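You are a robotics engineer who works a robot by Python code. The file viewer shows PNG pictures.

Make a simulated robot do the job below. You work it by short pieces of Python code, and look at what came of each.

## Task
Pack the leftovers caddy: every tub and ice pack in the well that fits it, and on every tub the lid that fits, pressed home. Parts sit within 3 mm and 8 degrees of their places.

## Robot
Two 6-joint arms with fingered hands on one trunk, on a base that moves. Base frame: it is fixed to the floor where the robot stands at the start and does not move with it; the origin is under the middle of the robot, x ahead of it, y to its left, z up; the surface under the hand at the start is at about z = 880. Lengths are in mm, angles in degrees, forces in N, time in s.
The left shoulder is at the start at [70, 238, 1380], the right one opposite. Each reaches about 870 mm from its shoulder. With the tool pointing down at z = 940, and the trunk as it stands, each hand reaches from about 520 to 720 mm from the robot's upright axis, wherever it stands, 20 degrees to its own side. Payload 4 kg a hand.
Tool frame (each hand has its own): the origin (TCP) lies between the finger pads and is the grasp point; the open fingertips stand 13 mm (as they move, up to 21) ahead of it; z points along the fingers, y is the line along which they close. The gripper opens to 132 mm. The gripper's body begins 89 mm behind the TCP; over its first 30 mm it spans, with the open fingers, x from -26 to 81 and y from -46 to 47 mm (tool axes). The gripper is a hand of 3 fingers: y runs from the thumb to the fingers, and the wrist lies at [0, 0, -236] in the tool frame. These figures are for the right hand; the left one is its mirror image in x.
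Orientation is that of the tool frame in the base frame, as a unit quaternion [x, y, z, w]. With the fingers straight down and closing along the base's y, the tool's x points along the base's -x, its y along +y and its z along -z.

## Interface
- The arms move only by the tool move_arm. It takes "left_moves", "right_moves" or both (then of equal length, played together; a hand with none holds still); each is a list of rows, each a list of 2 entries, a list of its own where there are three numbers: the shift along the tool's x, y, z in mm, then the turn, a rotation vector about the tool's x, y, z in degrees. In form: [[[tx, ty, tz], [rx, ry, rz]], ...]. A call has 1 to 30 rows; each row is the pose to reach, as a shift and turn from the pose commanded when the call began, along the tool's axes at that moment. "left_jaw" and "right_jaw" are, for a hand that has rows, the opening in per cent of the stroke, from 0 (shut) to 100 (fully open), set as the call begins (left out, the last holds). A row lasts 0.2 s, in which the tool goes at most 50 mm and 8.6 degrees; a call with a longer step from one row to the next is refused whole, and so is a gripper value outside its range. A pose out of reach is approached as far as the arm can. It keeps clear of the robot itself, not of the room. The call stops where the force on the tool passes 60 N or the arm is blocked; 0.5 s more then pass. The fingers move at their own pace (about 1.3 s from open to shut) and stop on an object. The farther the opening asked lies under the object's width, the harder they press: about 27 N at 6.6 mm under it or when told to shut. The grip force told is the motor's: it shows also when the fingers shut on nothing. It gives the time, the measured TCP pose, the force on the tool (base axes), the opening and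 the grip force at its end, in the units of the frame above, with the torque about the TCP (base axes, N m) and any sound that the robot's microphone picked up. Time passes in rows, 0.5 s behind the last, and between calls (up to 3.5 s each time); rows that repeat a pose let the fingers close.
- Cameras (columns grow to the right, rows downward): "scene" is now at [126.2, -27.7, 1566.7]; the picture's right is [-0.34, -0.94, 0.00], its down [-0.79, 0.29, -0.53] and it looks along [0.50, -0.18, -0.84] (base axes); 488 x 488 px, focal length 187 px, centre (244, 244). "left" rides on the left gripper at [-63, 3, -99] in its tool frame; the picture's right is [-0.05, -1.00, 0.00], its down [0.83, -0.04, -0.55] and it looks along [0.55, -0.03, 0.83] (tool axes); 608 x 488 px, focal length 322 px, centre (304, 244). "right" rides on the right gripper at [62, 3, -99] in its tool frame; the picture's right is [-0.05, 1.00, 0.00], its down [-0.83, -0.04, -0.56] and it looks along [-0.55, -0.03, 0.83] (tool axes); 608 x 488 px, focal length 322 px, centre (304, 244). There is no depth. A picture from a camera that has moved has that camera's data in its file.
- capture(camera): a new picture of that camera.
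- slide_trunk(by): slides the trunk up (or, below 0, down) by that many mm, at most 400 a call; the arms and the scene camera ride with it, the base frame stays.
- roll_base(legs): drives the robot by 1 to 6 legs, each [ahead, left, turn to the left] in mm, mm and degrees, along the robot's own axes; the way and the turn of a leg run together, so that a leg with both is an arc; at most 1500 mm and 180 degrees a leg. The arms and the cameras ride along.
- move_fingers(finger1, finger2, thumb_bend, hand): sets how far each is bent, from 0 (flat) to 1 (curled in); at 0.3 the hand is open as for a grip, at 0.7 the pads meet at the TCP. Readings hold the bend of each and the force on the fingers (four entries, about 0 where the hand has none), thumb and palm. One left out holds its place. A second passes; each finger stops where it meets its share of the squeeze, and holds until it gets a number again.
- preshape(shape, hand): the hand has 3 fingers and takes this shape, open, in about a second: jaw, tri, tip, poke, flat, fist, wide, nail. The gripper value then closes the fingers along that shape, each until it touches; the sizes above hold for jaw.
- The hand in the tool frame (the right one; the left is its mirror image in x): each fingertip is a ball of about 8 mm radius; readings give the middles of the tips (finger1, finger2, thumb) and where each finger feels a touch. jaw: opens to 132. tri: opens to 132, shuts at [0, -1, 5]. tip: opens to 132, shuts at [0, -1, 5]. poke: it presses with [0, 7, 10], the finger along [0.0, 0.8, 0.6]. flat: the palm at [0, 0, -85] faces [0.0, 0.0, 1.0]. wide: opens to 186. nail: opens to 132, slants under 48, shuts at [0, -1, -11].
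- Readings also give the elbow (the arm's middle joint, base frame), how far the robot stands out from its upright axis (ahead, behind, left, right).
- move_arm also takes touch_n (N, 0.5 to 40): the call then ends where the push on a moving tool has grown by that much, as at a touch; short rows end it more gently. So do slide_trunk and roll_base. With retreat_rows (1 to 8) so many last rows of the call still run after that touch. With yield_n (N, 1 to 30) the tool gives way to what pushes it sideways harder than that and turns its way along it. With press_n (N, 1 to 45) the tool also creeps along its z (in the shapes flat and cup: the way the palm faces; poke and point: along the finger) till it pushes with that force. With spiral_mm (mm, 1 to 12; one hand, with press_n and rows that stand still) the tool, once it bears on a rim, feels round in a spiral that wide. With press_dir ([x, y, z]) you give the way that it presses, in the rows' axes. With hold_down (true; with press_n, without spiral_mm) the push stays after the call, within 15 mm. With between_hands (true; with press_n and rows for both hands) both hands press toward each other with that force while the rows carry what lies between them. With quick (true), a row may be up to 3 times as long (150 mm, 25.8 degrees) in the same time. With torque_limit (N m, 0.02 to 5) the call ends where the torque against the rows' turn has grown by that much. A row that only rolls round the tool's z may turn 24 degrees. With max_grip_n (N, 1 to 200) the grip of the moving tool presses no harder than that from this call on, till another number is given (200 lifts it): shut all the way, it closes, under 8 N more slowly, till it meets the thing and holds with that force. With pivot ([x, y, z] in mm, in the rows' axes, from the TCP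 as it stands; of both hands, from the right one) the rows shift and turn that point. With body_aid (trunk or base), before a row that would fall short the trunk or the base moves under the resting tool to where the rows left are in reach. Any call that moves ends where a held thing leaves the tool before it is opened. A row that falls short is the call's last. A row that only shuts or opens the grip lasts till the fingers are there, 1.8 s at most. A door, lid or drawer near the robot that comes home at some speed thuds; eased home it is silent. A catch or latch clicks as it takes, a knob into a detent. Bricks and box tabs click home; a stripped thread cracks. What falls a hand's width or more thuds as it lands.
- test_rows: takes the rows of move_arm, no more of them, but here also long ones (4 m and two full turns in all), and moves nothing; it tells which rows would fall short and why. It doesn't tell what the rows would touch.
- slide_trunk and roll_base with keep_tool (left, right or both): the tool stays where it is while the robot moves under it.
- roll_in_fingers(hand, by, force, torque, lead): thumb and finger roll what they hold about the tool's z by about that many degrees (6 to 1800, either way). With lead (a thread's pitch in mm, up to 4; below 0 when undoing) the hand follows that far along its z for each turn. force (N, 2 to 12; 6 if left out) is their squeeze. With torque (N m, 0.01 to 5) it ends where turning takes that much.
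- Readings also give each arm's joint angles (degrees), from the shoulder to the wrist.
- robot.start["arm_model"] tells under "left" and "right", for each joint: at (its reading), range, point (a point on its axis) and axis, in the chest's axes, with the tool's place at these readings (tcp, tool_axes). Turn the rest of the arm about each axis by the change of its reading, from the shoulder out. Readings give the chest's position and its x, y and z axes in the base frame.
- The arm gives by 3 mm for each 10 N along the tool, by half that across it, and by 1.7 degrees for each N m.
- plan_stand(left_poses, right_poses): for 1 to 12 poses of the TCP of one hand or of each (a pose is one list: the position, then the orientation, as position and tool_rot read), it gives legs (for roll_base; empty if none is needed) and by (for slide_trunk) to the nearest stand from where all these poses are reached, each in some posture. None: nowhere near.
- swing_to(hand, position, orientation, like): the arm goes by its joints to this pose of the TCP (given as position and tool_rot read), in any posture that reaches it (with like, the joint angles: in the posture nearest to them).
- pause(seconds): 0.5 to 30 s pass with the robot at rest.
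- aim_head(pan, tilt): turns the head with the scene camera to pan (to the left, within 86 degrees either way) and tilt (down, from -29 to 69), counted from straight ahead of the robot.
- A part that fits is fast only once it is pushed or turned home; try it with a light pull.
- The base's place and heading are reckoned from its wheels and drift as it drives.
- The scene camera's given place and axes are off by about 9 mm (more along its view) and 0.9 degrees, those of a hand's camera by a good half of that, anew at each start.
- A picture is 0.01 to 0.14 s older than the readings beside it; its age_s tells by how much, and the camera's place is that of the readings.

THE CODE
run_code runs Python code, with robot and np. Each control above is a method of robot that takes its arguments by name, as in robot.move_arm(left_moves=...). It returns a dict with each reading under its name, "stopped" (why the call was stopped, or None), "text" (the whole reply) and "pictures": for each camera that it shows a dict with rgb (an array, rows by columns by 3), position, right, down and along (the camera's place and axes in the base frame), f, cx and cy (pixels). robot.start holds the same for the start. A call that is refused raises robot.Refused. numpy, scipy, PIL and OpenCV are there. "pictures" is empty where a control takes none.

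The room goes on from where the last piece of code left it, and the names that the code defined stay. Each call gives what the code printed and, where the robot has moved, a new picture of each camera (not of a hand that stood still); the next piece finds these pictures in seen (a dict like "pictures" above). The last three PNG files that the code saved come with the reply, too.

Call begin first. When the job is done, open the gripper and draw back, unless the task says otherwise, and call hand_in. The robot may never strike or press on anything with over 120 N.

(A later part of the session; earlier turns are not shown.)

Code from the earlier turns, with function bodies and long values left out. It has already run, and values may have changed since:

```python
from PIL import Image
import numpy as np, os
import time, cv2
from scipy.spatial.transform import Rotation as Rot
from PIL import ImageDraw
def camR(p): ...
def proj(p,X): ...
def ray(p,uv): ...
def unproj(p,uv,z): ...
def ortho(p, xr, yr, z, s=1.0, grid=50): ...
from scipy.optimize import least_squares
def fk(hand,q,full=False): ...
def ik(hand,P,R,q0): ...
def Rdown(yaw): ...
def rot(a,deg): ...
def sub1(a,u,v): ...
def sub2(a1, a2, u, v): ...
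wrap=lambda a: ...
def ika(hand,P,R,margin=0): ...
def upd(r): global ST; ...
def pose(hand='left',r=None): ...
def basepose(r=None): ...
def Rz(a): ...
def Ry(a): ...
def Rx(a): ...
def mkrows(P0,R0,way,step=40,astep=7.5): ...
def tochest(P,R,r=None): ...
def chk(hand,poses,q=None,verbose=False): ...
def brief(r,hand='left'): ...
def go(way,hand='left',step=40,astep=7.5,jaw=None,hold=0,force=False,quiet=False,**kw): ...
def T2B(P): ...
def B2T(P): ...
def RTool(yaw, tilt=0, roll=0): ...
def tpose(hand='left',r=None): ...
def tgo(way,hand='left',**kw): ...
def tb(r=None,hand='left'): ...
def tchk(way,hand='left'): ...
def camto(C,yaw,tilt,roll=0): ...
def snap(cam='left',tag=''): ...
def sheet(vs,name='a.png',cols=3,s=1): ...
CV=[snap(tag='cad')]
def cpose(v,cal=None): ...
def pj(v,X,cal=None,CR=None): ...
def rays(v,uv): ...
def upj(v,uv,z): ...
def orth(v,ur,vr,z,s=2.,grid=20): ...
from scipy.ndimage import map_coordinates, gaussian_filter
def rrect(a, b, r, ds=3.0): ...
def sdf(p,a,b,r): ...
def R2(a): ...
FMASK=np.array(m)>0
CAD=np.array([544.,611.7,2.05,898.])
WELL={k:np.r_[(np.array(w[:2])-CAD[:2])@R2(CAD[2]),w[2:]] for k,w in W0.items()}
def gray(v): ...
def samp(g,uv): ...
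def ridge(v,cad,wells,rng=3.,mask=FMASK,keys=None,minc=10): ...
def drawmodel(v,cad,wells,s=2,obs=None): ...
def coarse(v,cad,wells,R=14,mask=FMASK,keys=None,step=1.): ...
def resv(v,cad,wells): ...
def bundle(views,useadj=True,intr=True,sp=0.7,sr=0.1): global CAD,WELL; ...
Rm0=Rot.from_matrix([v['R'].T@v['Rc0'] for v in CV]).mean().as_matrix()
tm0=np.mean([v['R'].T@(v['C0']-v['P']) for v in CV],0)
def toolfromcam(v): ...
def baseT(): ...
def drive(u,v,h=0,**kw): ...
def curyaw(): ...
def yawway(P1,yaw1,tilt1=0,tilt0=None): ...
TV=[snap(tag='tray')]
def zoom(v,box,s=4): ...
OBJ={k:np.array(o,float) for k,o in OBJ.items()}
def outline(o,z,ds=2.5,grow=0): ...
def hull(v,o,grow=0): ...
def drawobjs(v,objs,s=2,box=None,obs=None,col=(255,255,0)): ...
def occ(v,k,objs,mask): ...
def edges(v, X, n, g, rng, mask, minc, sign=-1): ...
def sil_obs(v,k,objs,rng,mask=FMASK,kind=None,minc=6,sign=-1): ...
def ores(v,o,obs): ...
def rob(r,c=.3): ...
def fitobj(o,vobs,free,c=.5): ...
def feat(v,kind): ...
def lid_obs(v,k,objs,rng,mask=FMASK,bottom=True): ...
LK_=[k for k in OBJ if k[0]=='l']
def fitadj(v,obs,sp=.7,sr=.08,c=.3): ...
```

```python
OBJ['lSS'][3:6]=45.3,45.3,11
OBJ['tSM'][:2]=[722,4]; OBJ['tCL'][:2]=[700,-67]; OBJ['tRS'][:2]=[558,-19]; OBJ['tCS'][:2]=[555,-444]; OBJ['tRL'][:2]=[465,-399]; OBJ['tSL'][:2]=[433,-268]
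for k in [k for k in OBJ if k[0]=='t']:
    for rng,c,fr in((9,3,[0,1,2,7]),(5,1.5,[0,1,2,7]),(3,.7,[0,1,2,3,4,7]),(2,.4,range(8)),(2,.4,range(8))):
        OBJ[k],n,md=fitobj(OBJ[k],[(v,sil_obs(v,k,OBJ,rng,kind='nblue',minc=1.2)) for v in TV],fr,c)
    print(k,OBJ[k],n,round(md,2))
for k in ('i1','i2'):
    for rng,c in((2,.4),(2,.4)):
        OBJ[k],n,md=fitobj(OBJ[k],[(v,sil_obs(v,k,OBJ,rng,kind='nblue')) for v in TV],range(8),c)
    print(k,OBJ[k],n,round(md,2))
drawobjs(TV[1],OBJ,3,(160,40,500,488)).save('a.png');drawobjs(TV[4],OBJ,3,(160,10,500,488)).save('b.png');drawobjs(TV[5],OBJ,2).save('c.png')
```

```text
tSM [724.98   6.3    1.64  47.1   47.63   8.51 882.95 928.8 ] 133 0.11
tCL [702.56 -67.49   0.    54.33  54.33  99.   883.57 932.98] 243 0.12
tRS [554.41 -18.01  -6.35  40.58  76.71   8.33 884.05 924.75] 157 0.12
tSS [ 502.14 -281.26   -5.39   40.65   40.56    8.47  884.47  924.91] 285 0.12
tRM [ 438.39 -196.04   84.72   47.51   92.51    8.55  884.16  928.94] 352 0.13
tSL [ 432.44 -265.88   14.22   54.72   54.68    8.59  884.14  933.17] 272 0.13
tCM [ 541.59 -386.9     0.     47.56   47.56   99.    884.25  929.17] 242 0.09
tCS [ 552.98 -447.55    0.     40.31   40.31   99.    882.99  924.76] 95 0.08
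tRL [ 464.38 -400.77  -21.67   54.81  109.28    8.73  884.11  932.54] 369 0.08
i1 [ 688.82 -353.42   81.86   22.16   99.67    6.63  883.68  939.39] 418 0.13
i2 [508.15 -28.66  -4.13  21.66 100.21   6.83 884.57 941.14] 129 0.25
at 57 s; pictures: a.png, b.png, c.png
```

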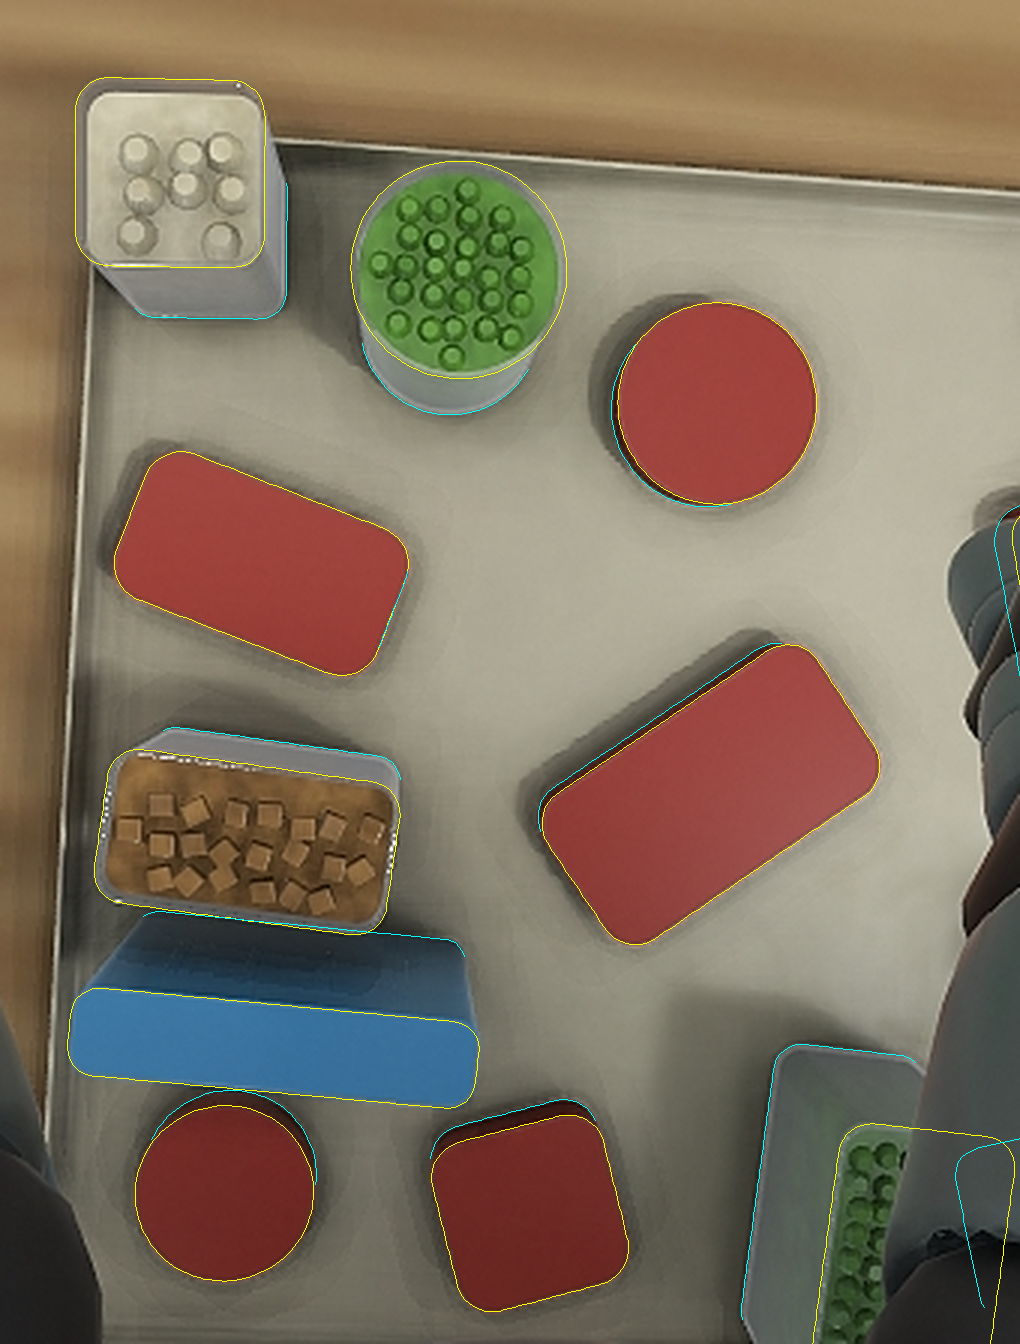

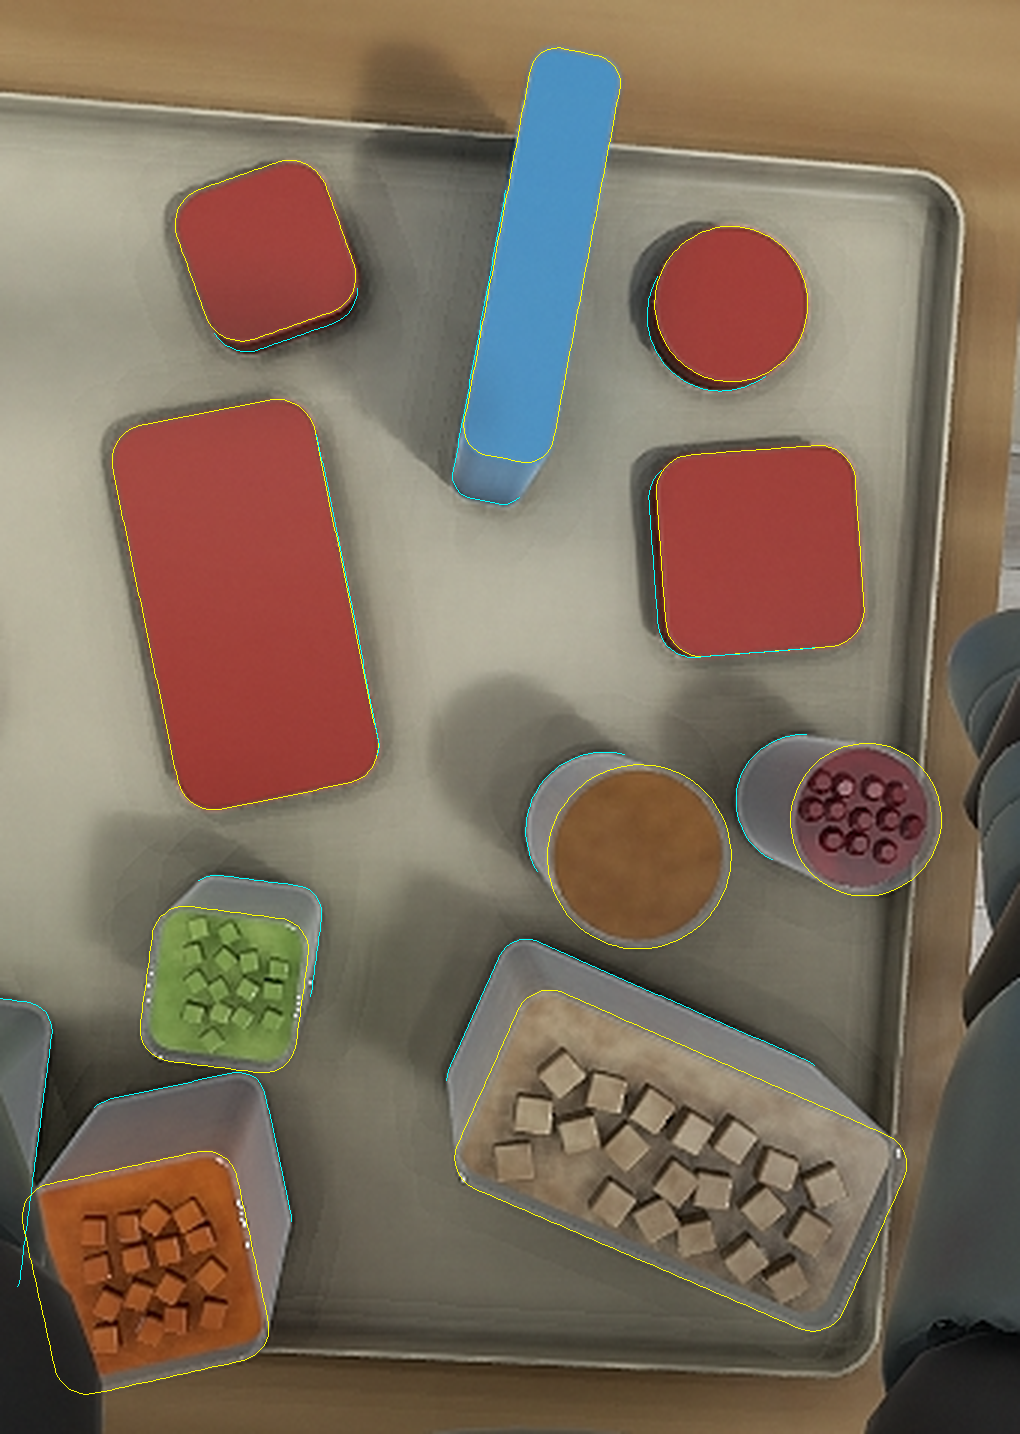

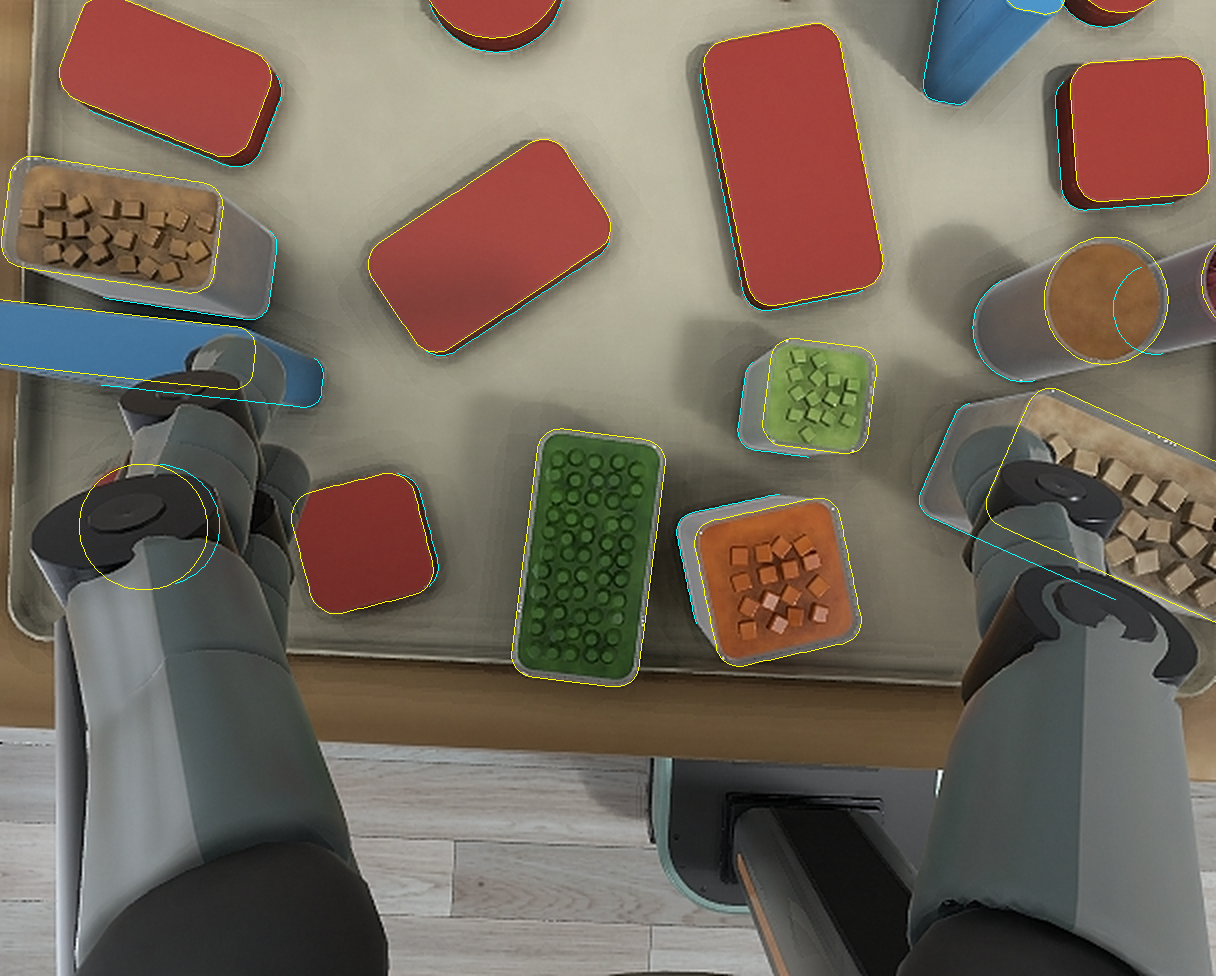

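```python
tgo([(np.array([560,-200,1040.]),RTool(0,0))],quiet=False)
FV=[]
def jaw(pct,hand='left',n=1,**kw):
    return upd(robot.move_arm(**{hand+'_moves':[[[0,0,0],[0,0,0]]]*n,hand+'_jaw':float(pct)},**kw))
for pct in (70,55,45,35,16,0):
    r=jaw(pct,n=2); FV.append(snap()); print(pct,r['left_grip_width'],r['left_fingertips'],r['left_bend'],r['left_finger_force'])
sheet(FV,'a.png')
r=jaw(100)
```

```text
t 59.5 Pt [ 561.82 -199.26 1036.8 ] yaw 0.0 z [ 0. -0. -1.] Ft [ 0.3 -0.6  0.1] grip 131.9 0.0 q [  15.   17.    0.   94.   18. -109.   92.] 
70 92.8 [[-12.6, 54.0, 5.3], [11.7, 53.9, 5.7], [-1.0, -55.5, 4.3]] [0.42, 0.42, 0.43] 0.1
55 71.0 [[-11.2, 44.1, 4.5], [12.2, 43.7, 5.4], [-0.1, -45.0, 4.1]] [0.48, 0.48, 0.48] 0.0
45 58.9 [[-11.7, 36.9, 5.8], [12.3, 37.0, 6.2], [0.7, -39.7, 3.7]] [0.52, 0.52, 0.52] 0.1
35 40.2 [[-12.1, 26.1, 4.2], [11.0, 26.6, 4.0], [0.3, -25.7, 3.7]] [0.59, 0.59, 0.58] 0.1
16 20.4 [[-12.4, 17.8, 4.9], [12.3, 17.9, 4.7], [-0.1, -18.2, 4.8]] [0.64, 0.64, 0.64] 0.0
0 0.0 [[-11.8, 2.3, 3.9], [11.8, 2.1, 4.3], [-0.3, -1.4, 1.4]] [0.73, 0.73, 0.72] 27.2
at 69 s; pictures: scene, left, a.png
```

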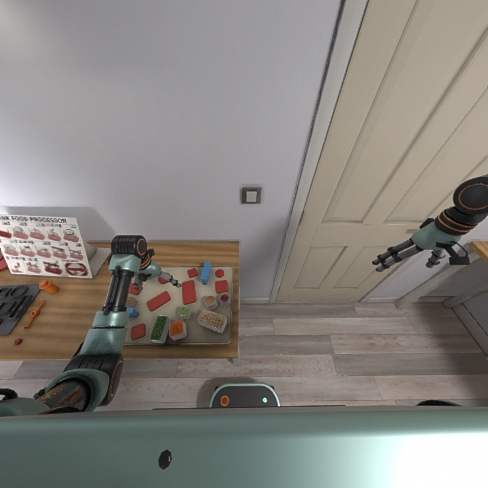

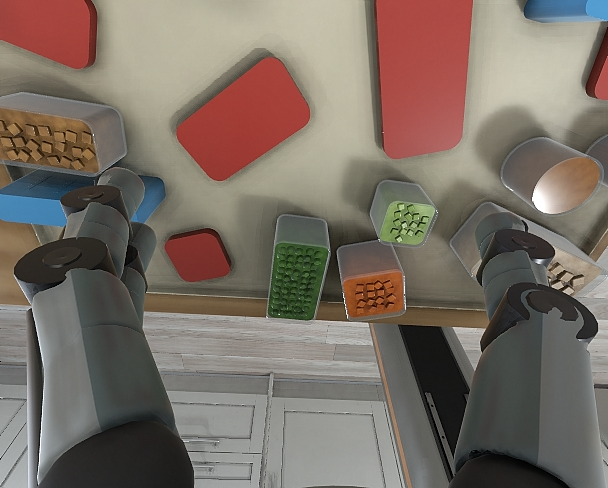

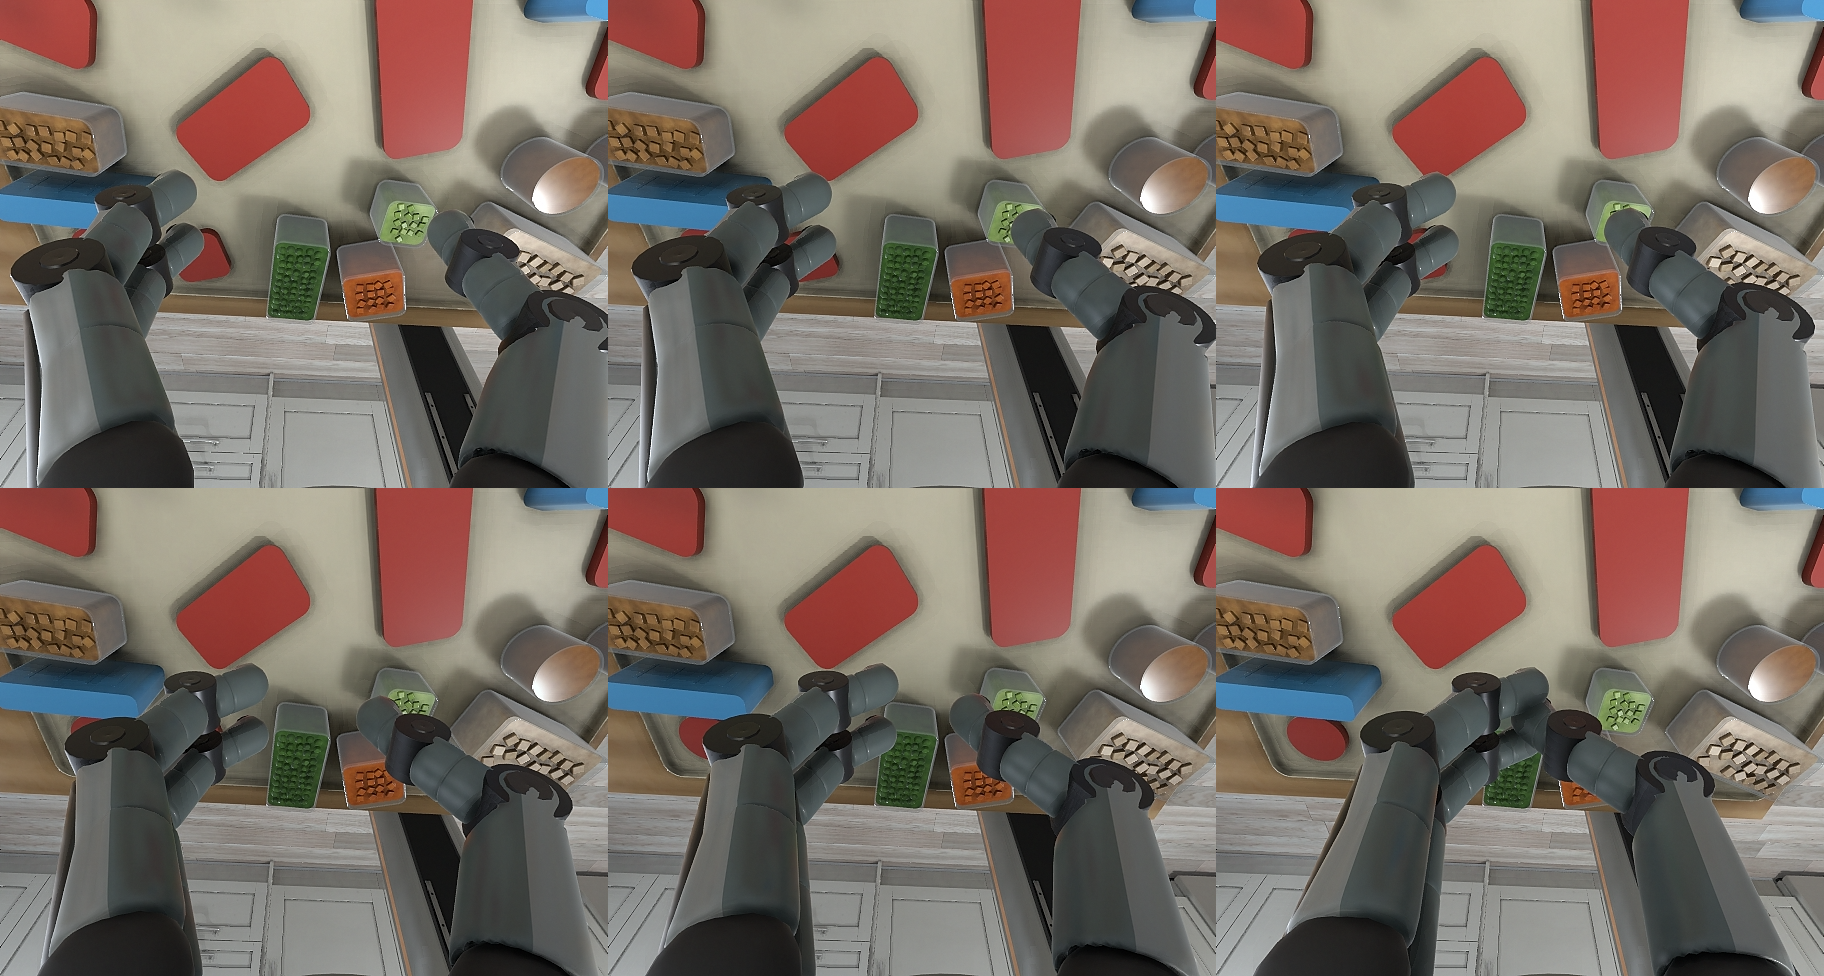

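```python
def hv(v):
    # the same picture with the camera given in the tool frame
    w={k:v[k] for k in v if k not in('adj',)}; w['C0']=tm0; w['Rc0']=Rm0; return w
def onx(v,uv,x):
    C,d=rays(hv(v),np.array(uv,float)); return C+d*((x-C[0])/d[...,0])[...,None]
sheet([zoom(FV[i],(0,140,608,400),3) for i in(1,3)],'a.png',1)
for v,a,b,c,d in((CV[1],(89,196),(61,258),(530,243),(540,303)),(FV[0],(121,194),(60,258),(486,243),(575,312)),(FV[1],(148,192),(71,254),(462,241),(568,309)),(FV[2],(161,190),(86,247),(453,240),(560,303)),(FV[3],(189,190),(108,237),(422,238),(540,290))):
    print(v['st']['left_grip_width'],v['st']['left_fingertips'][0],onx(v,a,-22),onx(v,b,-24),'thumb',v['st']['left_fingertips'][2],onx(v,c,-11),onx(v,d,-13))
```

```text
131.9 [-12.7, 73.5, 5.0] [-22.    66.98 -20.83] [-24.    54.55 -52.96] thumb [0.6, -75.1, 4.4] [-11.   -69.82 -18.94] [-13.   -53.3  -49.31]
92.8 [-12.6, 54.0, 5.3] [-22.    58.84 -18.63] [-24.    54.74 -52.97] thumb [-1.0, -55.5, 4.3] [-11.   -54.71 -20.04] [-13.   -60.1  -51.97]
71.0 [-11.2, 44.1, 4.5] [-22.    51.78 -16.49] [-24.    53.41 -51.48] thumb [-0.1, -45.0, 4.1] [-11.   -47.12 -19.44] [-13.   -59.06 -51.04]
58.9 [-11.7, 36.9, 5.8] [-22.    48.53 -14.69] [-24.    51.81 -48.78] thumb [0.7, -39.7, 3.7] [-11.   -44.32 -19.06] [-13.   -58.44 -49.06]
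40.2 [-12.1, 26.1, 4.2] [-22.    40.25 -13.8 ] [-24.    49.21 -44.59] thumb [0.3, -25.7, 3.7] [-11.   -34.31 -18.63] [-13.   -56.3  -44.49]
at 69 s; pictures: a.png
```

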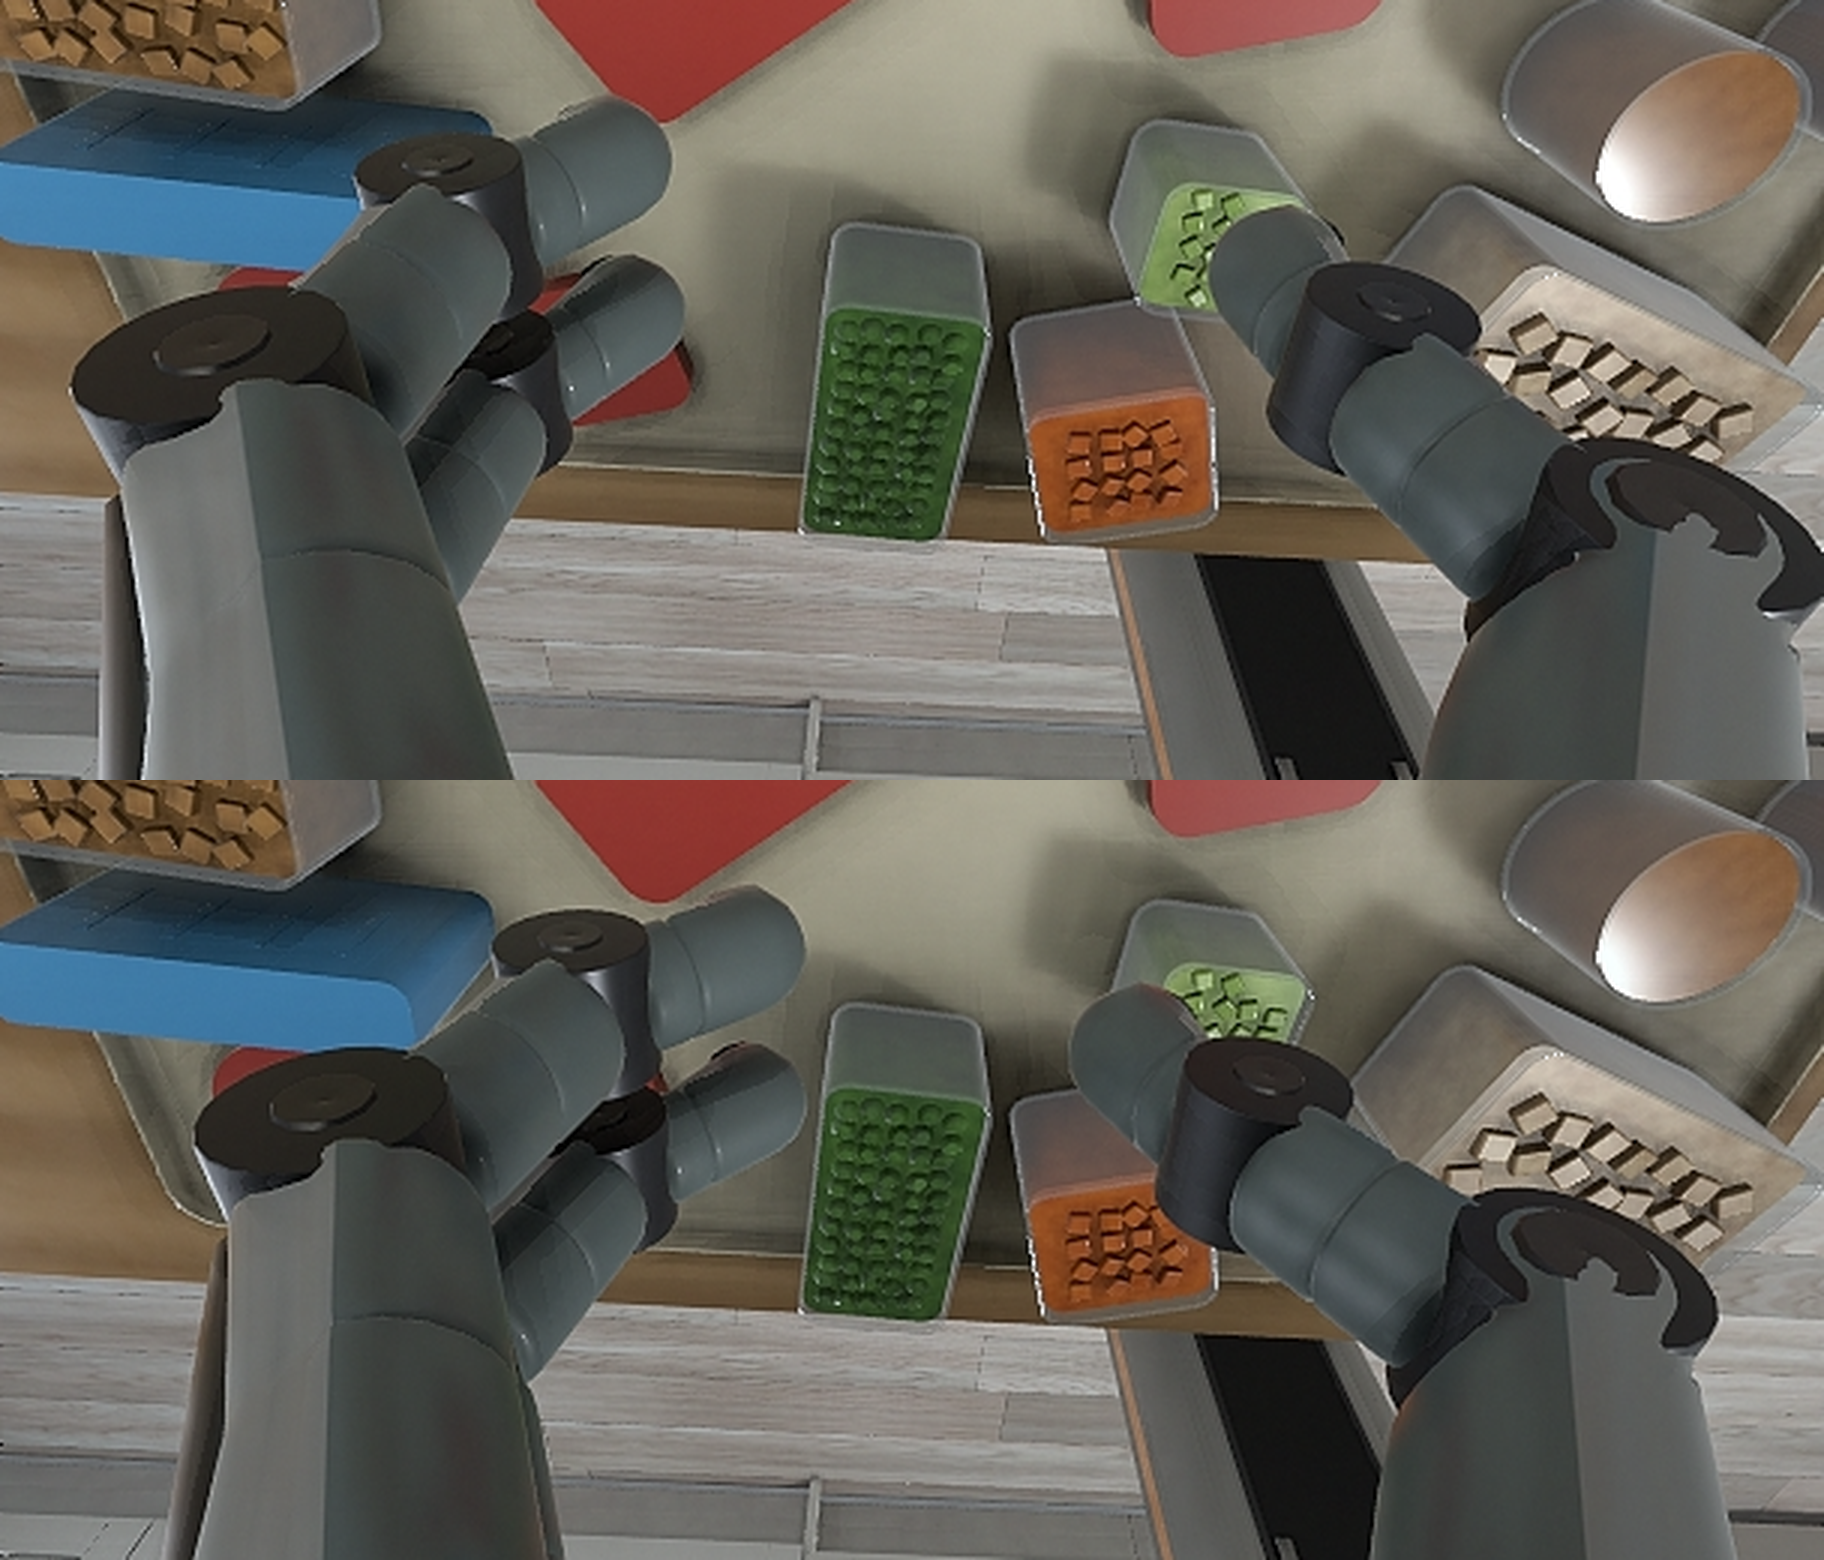

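```python
FT=np.array([[10,28,-13,43,-40],[18,34,-13,46,-42],[26,40.3,-13.8,49.2,-44.6],[37,48.5,-14.7,51.8,-48.8],[44,51.8,-16.5,53.4,-51.5],[54,58.8,-18.6,54.7,-53],[73.5,67,-21,54.5,-53]])
TT=np.array([[10,22,-17,50,-40],[18,28,-18,53,-42],[25.7,34.3,-18.6,56.3,-44.5],[39.7,44.3,-19,58.4,-49],[45,47,-19.4,59,-51],[55.5,54.7,-20,60,-52],[75,70,-19,53.3,-49]])
def handballs(yf,yt,tips=None):
    B=[]
    for i,(x,sg,T,y) in enumerate(((-12,1,FT,yf),(12,1,FT,yf),(0,-1,TT,yt))):
        z=5.
        if tips is not None: y=abs(tips[i][1]); z=tips[i][2]
        k=[np.interp(y,T[:,0],T[:,j]) for j in range(1,5)]
        ch=[np.array([x,sg*y,z,8.]),np.array([x,sg*k[0],k[1],8.8]),np.array([x,sg*k[2],k[3],11.]),np.array([x,sg*30,-110,14.])]
        for a,b,n in((0,1,6),(1,2,7),(2,3,10)):
            for t in np.arange(n)/n: B.append(ch[a]+(ch[b]-ch[a])*t)
        for dx in(-3.5,3.5):
            B.append(ch[1]+[dx,0,0,1.5]); B.append(ch[2]+[dx,0,0,2.5])
    return np.array(B)
def prismdist(X,o):
    d=sdf((X[:,:2]-o[:2])@R2(o[2]),*o[3:6]); dz=X[:,2]-o[7]
    return np.where(dz>0,np.hypot(np.maximum(d,0),dz),d)
def clear(P,yaw,w,objs,skip=(),tray=None):
    B=handballs(w/2+8,w/2+8); X=P+B[:,:3]@RTool(yaw).T; best=(99,'')
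    for k,o in objs.items():
        if k in skip: continue
        best=min(best,(round(float((prismdist(X,o)-B[:,3]).min()),1),k))
    if tray is not None:
        d=-sdf((X[:,:2]-tray[:2])@R2(tray[2]),*tray[3:6])-5; dz=X[:,2]-tray[7]
        best=min(best,(round(float((np.where(dz>0,np.hypot(np.maximum(d,0),dz),d)-B[:,3]).min()),1),'rim'))
    return best
# tray rim from two views
TRAY=np.array([567,-221,-1.3,361,524,14,884,895.])
def tray_obs(v,rng):
    X,n=outline(TRAY,TRAY[7],6); m=FMASK.astype(np.uint8)
    for j,b in OBJ.items():
        h=hull(v,b,3)
        if h is not None and j[0]!='l': cv2.fillConvexPoly(m,np.round(h).astype(np.int32),1)
    C,_=cpose(v); s=((C-X)*n).sum(1)<0
    return [(e,1) for e in edges(v,X[s],n[s],feat(v,'nblue'),rng,m>0,2)]
for rng,c in((8,2),(3,.5)):
    TRAY,n,md=fitobj(TRAY,[(v,tray_obs(v,rng)) for v in TV],[0,1,2,3,4,5,7],c)
print('tray',TRAY,n,md)
SH={'SS':(40,40,8,41),'SM':(47,47,8,45),'SL':(54,54,8,49),'CS':(40,40,99,41),'CM':(47,47,99,45),'CL':(54,54,99,49),'RS':(40,76,8,41),'RM':(47,91.7,8,45),'RL':(54,107.8,8,49),'IL':(21.5,99.5,6,56),'IR':(21.5,99.5,6,56)}
ZF=886.
def placed(k,cad=None,lid=False):
    cad=CAD if cad is None else cad; c=cad[:2]+R2(cad[2])@WELL[k][:2]; a,b,r,h=SH[k]; zf=cad[3]-903.3+ZF
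    g=5.2 if lid else 0
    return np.array([c[0],c[1],cad[2]+(90 if k[0]=='I' else 0),a+g,b+g,r+g/2 if r<50 else r,zf+h-7 if lid else zf,zf+h+(2 if lid else 0)])
ALLP={k:placed(k) for k in SH}
for k in [k for k in OBJ if k[0]!='l']:
    o=OBJ[k]; w=k[1:] if k[0]=='t' else ('IR' if k=='i1' else 'IL'); p=ALLP[w]
    angs=range(0,360,30) if o[5]>50 else (0,90,180,270)
    s=''
    for a in angs:
        wd=o[4] if a%180==0 else o[3]
        s+='\n   %3d w%3d pick yaw %4d %s  place yaw %4d %s'%(a,wd,wrap(o[2]+a),clear(np.r_[o[:2],o[7]-4],o[2]+a,wd+10,OBJ,[k],TRAY),wrap(p[2]+a),clear(np.r_[p[:2],p[7]-4],p[2]+a,wd+6,ALLP,[w]))
    print(k,s)
```

```text
tray [ 566.6  -219.32   -1.35  360.68  520.95   16.65  884.    892.71] 605 0.13889248841103807
tSM 
     0 w 47 pick yaw    1 (4.5, 'tCL')  place yaw    1 (0.4, 'IR')
    90 w 47 pick yaw   91 (19.1, 'rim')  place yaw   91 (0.1, 'CL')
   180 w 47 pick yaw -178 (-4.7, 'tCL')  place yaw -178 (-6.4, 'IR')
   270 w 47 pick yaw  -88 (19.1, 'rim')  place yaw  -88 (-4.3, 'CL')
tCL 
     0 w 54 pick yaw    0 (-1.7, 'tSM')  place yaw    1 (-0.2, 'SS')
    30 w 54 pick yaw   30 (7.3, 'tSM')  place yaw   31 (-0.8, 'SS')
    60 w 54 pick yaw   60 (24.2, 'rim')  place yaw   61 (-0.4, 'SM')
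    90 w 54 pick yaw   90 (23.4, 'rim')  place yaw   91 (-0.3, 'SM')
   120 w 54 pick yaw  120 (21.3, 'tSM')  place yaw  121 (-0.5, 'IR')
   150 w 54 pick yaw  150 (6.0, 'tSM')  place yaw  151 (-1.3, 'IR')
   180 w 54 pick yaw -180 (1.9, 'tSM')  place yaw -178 (-0.7, 'IR')
   210 w 54 pick yaw -150 (19.5, 'tSM')  place yaw -148 (6.6, 'SS')
   240 w 54 pick yaw -120 (23.3, 'rim')  place yaw -118 (7.5, 'SM')
   270 w 54 pick yaw  -90 (23.4, 'rim')  place yaw  -88 (2.3, 'SM')
   300 w 54 pick yaw  -60 (9.4, 'tSM')  place yaw  -58 (9.0, 'SM')
   330 w 54 pick yaw  -30 (-1.9, 'tSM')  place yaw  -28 (-0.8, 'SS')
tRS 
     0 w 76 pick yaw   -6 (15.2, 'rim')  place yaw    1 (11.1, 'CM')
    90 w 40 pick yaw   83 (-21.1, 'i2')  place yaw   91 (2.3, 'CS')
   180 w 76 pick yaw  173 (6.6, 'i2')  place yaw -178 (12.1, 'SM')
   270 w 40 pick yaw  -96 (-15.6, 'i2')  place yaw  -88 (-7.0, 'RL')
tSS 
     0 w 40 pick yaw   -5 (7.9, 'tRM')  place yaw    1 (-4.7, 'RL')
    90 w 40 pick yaw   84 (-9.4, 'tSL')  place yaw   91 (3.5, 'RS')
   180 w 40 pick yaw  174 (12.0, 'tRL')  place yaw -178 (-8.3, 'CL')
   270 w 40 pick yaw  -95 (-7.5, 'tSL')  place yaw  -88 (10.9, 'RS')
tRM 
     0 w 92 pick yaw   84 (19.2, 'rim')  place yaw    1 (6.9, 'CS')
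    90 w 47 pick yaw  174 (-15.4, 'tSL')  place yaw   91 (7.5, 'SM')
   180 w 92 pick yaw  -95 (19.2, 'rim')  place yaw -178 (6.1, 'CS')
   270 w 47 pick yaw   -5 (-6.7, 'tSL')  place yaw  -88 (0.6, 'SM')
tSL 
     0 w 54 pick yaw   14 (-5.8, 'tRM')  place yaw    1 (2.5, 'IL')
    90 w 54 pick yaw  104 (6.7, 'tSS')  place yaw   91 (1.2, 'CM')
   180 w 54 pick yaw -165 (-0.6, 'tRM')  place yaw -178 (11.2, 'CS')
   270 w 54 pick yaw  -75 (-0.7, 'tSS')  place yaw  -88 (0.7, 'CM')
tCM 
     0 w 47 pick yaw    0 (-2.7, 'tCS')  place yaw    1 (-4.3, 'IL')
    30 w 47 pick yaw   30 (-2.8, 'tRL')  place yaw   31 (-5.8, 'IL')
    60 w 47 pick yaw   60 (-13.0, 'tRL')  place yaw   61 (-6.1, 'SL')
    90 w 47 pick yaw   90 (-13.1, 'tRL')  place yaw   91 (-5.9, 'SL')
   120 w 47 pick yaw  120 (-6.2, 'tRL')  place yaw  121 (-6.1, 'SL')
   150 w 47 pick yaw  150 (0.7, 'tCS')  place yaw  151 (4.8, 'SL')
   180 w 47 pick yaw -180 (-6.3, 'tCS')  place yaw -178 (2.4, 'IL')
   210 w 47 pick yaw -150 (-7.0, 'tCS')  place yaw -148 (-0.2, 'RL')
   240 w 47 pick yaw -120 (-8.2, 'tRL')  place yaw -118 (-7.1, 'RL')
   270 w 47 pick yaw  -90 (-5.9, 'tRL')  place yaw  -88 (-6.8, 'RL')
   300 w 47 pick yaw  -60 (5.2, 'tRL')  place yaw  -58 (-7.1, 'RL')
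   330 w 47 pick yaw  -30 (12.9, 'tCS')  place yaw  -28 (-5.8, 'IL')
tCS 
     0 w 40 pick yaw    0 (-13.1, 'tCM')  place yaw    1 (-1.7, 'SL')
    30 w 40 pick yaw   30 (-13.6, 'tCM')  place yaw   31 (-3.4, 'SL')
    60 w 40 pick yaw   60 (-0.3, 'tCM')  place yaw   61 (9.0, 'SL')
    90 w 40 pick yaw   90 (13.9, 'tRL')  place yaw   91 (8.5, 'RS')
   120 w 40 pick yaw  120 (15.1, 'rim')  place yaw  121 (5.8, 'RM')
   150 w 40 pick yaw  150 (6.8, 'tCM')  place yaw  151 (-4.3, 'RM')
   180 w 40 pick yaw -180 (-5.4, 'tCM')  place yaw -178 (-4.0, 'RM')
   210 w 40 pick yaw -150 (-2.6, 'tCM')  place yaw -148 (-4.3, 'RM')
   240 w 40 pick yaw -120 (11.8, 'tCM')  place yaw -118 (1.3, 'RS')
   270 w 40 pick yaw  -90 (18.0, 'lSL')  place yaw  -88 (2.3, 'RS')
   300 w 40 pick yaw  -60 (16.1, 'tCM')  place yaw  -58 (1.3, 'RS')
   330 w 40 pick yaw  -30 (-4.2, 'tCM')  place yaw  -28 (-3.4, 'SL')
tRL 
     0 w109 pick yaw  -21 (23.9, 'rim')  place yaw    1 (9.7, 'SS')
    90 w 54 pick yaw   68 (16.3, 'tCM')  place yaw   91 (2.3, 'CM')
   180 w109 pick yaw  158 (23.1, 'rim')  place yaw -178 (9.7, 'SS')
   270 w 54 pick yaw -111 (5.0, 'tCM')  place yaw  -88 (11.8, 'CM')
i1 
     0 w 99 pick yaw   81 (29.7, 'rim')  place yaw   91 (21.6, 'RM')
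    90 w 22 pick yaw  171 (32.0, 'lCS')  place yaw -178 (7.5, 'SM')
   180 w 99 pick yaw  -98 (29.7, 'rim')  place yaw  -88 (12.3, 'CL')
   270 w 22 pick yaw   -8 (33.5, 'lCS')  place yaw    1 (5.4, 'SM')
i2 
     0 w100 pick yaw   -4 (14.2, 'tRS')  place yaw   91 (16.6, 'SL')
    90 w 21 pick yaw   85 (-0.6, 'tRS')  place yaw -178 (8.1, 'CM')
   180 w100 pick yaw  175 (23.8, 'tRS')  place yaw  -88 (19.5, 'RL')
   270 w 21 pick yaw  -94 (-0.6, 'tRS')  place yaw    1 (9.7, 'CM')
at 69 s; pictures: none, as the robot has not moved
```

```python
PLATE=np.array([544,616,2,222,358,12,881,886.])
def plate_obs(v,o,rng,mask):
    X,n=outline(o,o[7],4); C,R=cpose(v); fc=((C-X)*n).sum(1); ok=((X-C)@R[:,2])>20; out=[]
    s=(fc<0)&ok
    if s.any(): out+=[(e,1) for e in edges(v,X[s],n[s],feat(v,'nblue'),rng,mask,5)]
    s=(fc>0)&ok; X[:,2]=o[6]
    if s.any(): out+=[(e,0) for e in edges(v,X[s],n[s],feat(v,'nblue'),rng,mask,5)]
    return out
for rng,c in((12,3),(4,1),(2,.4)):
    PLATE,n,md=fitobj(PLATE,[(v,plate_obs(v,PLATE,rng,FMASK)) for v in CV],[0,1,2,3,4,5,7],c); print(PLATE,n,md)
PLREL=(PLATE[:2]-CAD[:2])@R2(CAD[2]); print(PLREL)
def fmask(v,grow=2.):
    tips=v['st']['left_fingertips']; B=handballs(0,0,tips); h=hv(v); C,R=cpose(h); m=np.zeros((488,608),np.uint8)
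    an=np.linspace(0,2*np.pi,16,endpoint=False)
    for b in B:
        n=b[:3]-C; n/=np.linalg.norm(n); a=np.cross(n,[1.,0,.01]); a/=np.linalg.norm(a); c=np.cross(n,a)
        X=b[:3]+(b[3]+grow+max(0,-b[2])*.04)*(np.cos(an)[:,None]*a+np.sin(an)[:,None]*c)
        if ((X-C)@R[:,2]).min()<3: continue
        cv2.fillConvexPoly(m,np.round(np.clip(pj(h,X,CR=(C,R)),-3000,3000)).astype(np.int32),1)
    return m>0
def hullmask(v,objs,grow=2,m=None):
    m=np.zeros((488,608),np.uint8) if m is None else m.astype(np.uint8)
    for o in objs:
        h=hull(v,o,grow)
        if h is not None: cv2.fillConvexPoly(m,np.round(h).astype(np.int32),1)
    return m>0
def modelpts(sh,P,R,C,kind,ds=1.5):
    a,b,r,h=sh; p,n=rrect(a,b,r,ds); c=R.T@(C-P); fc=((c[:2]-p)*n).sum(1)/abs(c[2]-h)
    N=np.c_[n,0*p[:,0]]; T=np.c_[-n[:,1],n[:,0],0*p[:,0]]; top=np.c_[p,np.full(len(p),h)]; bot=np.c_[p,0*p[:,0]]; G=[]
    fs={'t':('nblue',1.0),'i':('nblue',4),'l':('nred',3)}[kind]
    s=fc<-0.01; G.append((top[s],N[s],T[s],*fs,-1))
    s=fc>0.01; G.append((bot[s],N[s],T[s],*fs,-1))
    if kind in 'li':
        s=fc>0.15; G.append((top[s],N[s],T[s],'R' if kind=='l' else 'B',3,-1))
    if kind in 'ti':
        p2,n2=rrect(a,b,r,.25); f2=((c[:2]-p2)*n2).sum(1)
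        for i in np.where(np.sign(f2)!=np.sign(np.roll(f2,1)))[0]:
            zs=np.arange(3,h-3,2.5); G.append((np.c_[np.tile(p2[i],(len(zs),1)),zs],np.tile(np.r_[n2[i],0],(len(zs),1)),np.tile([0,0,1.],(len(zs),1)),*fs,-1))
    return [g for g in G if len(g[0])]
def search(v,X,N,T,g,rng,mask,minc,sign):
    CR=cpose(v); uv=pj(v,X,CR=CR); ut=pj(v,X+T*.3,CR=CR)-uv; ut/=np.linalg.norm(ut,axis=1,keepdims=True)
    un=np.c_[-ut[:,1],ut[:,0]]; un*=np.sign(((pj(v,X+N*.3,CR=CR)-uv)*un).sum(1,keepdims=True))
    s=np.arange(-rng-1,rng+1.01,.25); U=uv[:,None]+un[:,None]*s[None,:,None]
    ok=(U[...,0]>1).all(1)&(U[...,0]<606).all(1)&(U[...,1]>1).all(1)&(U[...,1]<486).all(1)
    ui=np.clip(np.round(U).astype(int),0,[607,487])
    if mask is not None: ok&=~mask[ui[...,1],ui[...,0]].any(1)
    G=gaussian_filter(np.gradient(samp(g,U),axis=1)/.25,(0,2)); G=np.abs(G) if sign==0 else G*sign
    j=G[:,4:-4].argmax(1)+4; ii=np.arange(len(j)); ok&=(G[ii,j]>minc)&(j>4)&(j<len(s)-5)
    den=G[ii,j-1]-2*G[ii,j]+G[ii,j+1]; sub=np.clip(.5*(G[ii,j-1]-G[ii,j+1])/np.where(den<0,den,-1),-.5,.5)
    return ok,uv+un*(s[j]+.25*sub)[:,None],un
def fit6(v,sh,kind,P0,R0,sig,mask,rngs=(10,5,2.5,2),Pi=None,Ri=None,pts=None):
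    # pose of a part (origin: middle of its underside); prior (P0,R0) with sig=[u,v,z,rx,ry,rz], turning about its top's middle
    C,Rc=CR=cpose(v); hz=np.array([0,0,sh[3]]); sig=np.array(sig,float)
    def un(x):
        R=Rot.from_rotvec(np.radians(x[3:])).as_matrix()@R0; return P0+R0@hz+x[:3]-R@hz,R
    x=np.zeros(6)
    if Pi is not None:
        Ri=R0 if Ri is None else Ri; x=np.r_[Pi+Ri@hz-P0-R0@hz,np.degrees(Rot.from_matrix(Ri@R0.T).as_rotvec())]
    for rng in rngs:
        P,R=un(x); Xs=[];Q=[];U=[]
        for X,N,T,f,mc,sg in (pts or modelpts)(sh,P,R,C,kind):
            ok,q,u=search(v,X@R.T+P,N@R.T,T@R.T,feat(v,f),rng,mask,mc,sg); Xs.append(X[ok]);Q.append(q[ok]);U.append(u[ok])
        Xs=np.vstack(Xs);Q=np.vstack(Q);U=np.vstack(U)
        def res(x):
            P,R=un(x); return ((pj(v,Xs@R.T+P,CR=CR)-Q)*U).sum(1)
        c=max(.6,rng/4); s=least_squares(lambda x:np.r_[rob(res(x),c)/1.5,x/sig],x+1e-4); x=s.x
    r=res(x); P,R=un(x); cov=np.linalg.pinv(s.jac.T@s.jac)
    return dict(P=P,R=R,n=len(r),inl=int((np.abs(r)<1).sum()),md=float(np.median(np.abs(r))) if len(r) else 9,x=x,Q=Q,r=r,sd=np.sqrt(np.diag(cov)),sh=sh,kind=kind)
def yawof(R): return np.degrees(np.arctan2(R[1,0],R[0,0]))
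def fs_(F): return 'P %s yaw %.2f tilt %s n %d inl %d md %.2f dx %s'%(F['P'],yawof(F['R']),np.degrees(F['R'][:2,2]),F['n'],F['inl'],F['md'],F['x'])
def showfit(v,Fs,box=None,s=3,mask=None,cad=None):
    if box is None:
        F=Fs[0]; a,b,r,h=F['sh']; p,_=rrect(a+30,b+30,r); uv=pj(v,np.r_[np.c_[p,0*p[:,0]],np.c_[p,0*p[:,0]+h]]@F['R'].T+F['P'])
        box=tuple(int(t) for t in np.r_[np.clip(uv.min(0),0,[560,440]),np.clip(uv.max(0),40,[608,488])])
    w=dict(rgb=v['rgb'].copy())
    if mask is not None: w['rgb'][mask^cv2.erode(mask.astype(np.uint8),np.ones((3,3)))>0]=(255,0,255)
    im=zoom(w,box,s); d=ImageDraw.Draw(im); C,_=cpose(v); tp=lambda uv:(uv+.5-np.array(box[:2]))*s
    for F in Fs:
        for g in modelpts(F['sh'],F['P'],F['R'],C,'i',.5):
            for x,y in tp(pj(v,g[0]@F['R'].T+F['P'])): d.point((x,y),fill=(255,255,0))
        for (x,y),r in zip(tp(F.get('Q',np.zeros((0,2)))),F.get('r',[])): d.ellipse([x-1,y-1,x+1,y+1],fill=(0,255,0) if abs(r)<1 else (255,0,0))
    if cad is not None:
        for k,w in WELL.items():
            p,n=rrect(*w[2:5],ds=1.5); p=(p+w[:2])@R2(cad[2]).T+cad[:2]; X=np.c_[p,np.full(len(p),cad[3])]; X=X[(X-C)@cpose(v)[1][:,2]>10]
            for x,y in tp(pj(v,X)): d.rectangle((x,y,x+1,y+1),fill=(0,255,255))
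    return im
sheet([showfit(FV[i],[],(0,0,608,488),1,fmask(FV[i])) for i in(0,1,2,3,4)]+[drawobjs(CV[1],{'p':PLATE},1)],'a.png')
```

```text
[541.2  616.36   2.04 228.34 367.13  14.17 881.   889.47] 1730 0.32527628721682333
[541.18 616.56   2.01 228.9  367.46  13.77 881.   888.94] 1804 0.2509976009921786
[541.17 616.57   1.99 229.   367.41  13.64 881.   888.87] 1740 0.23084891220219284
[-2.66  4.96]
at 69 s; pictures: a.png
```

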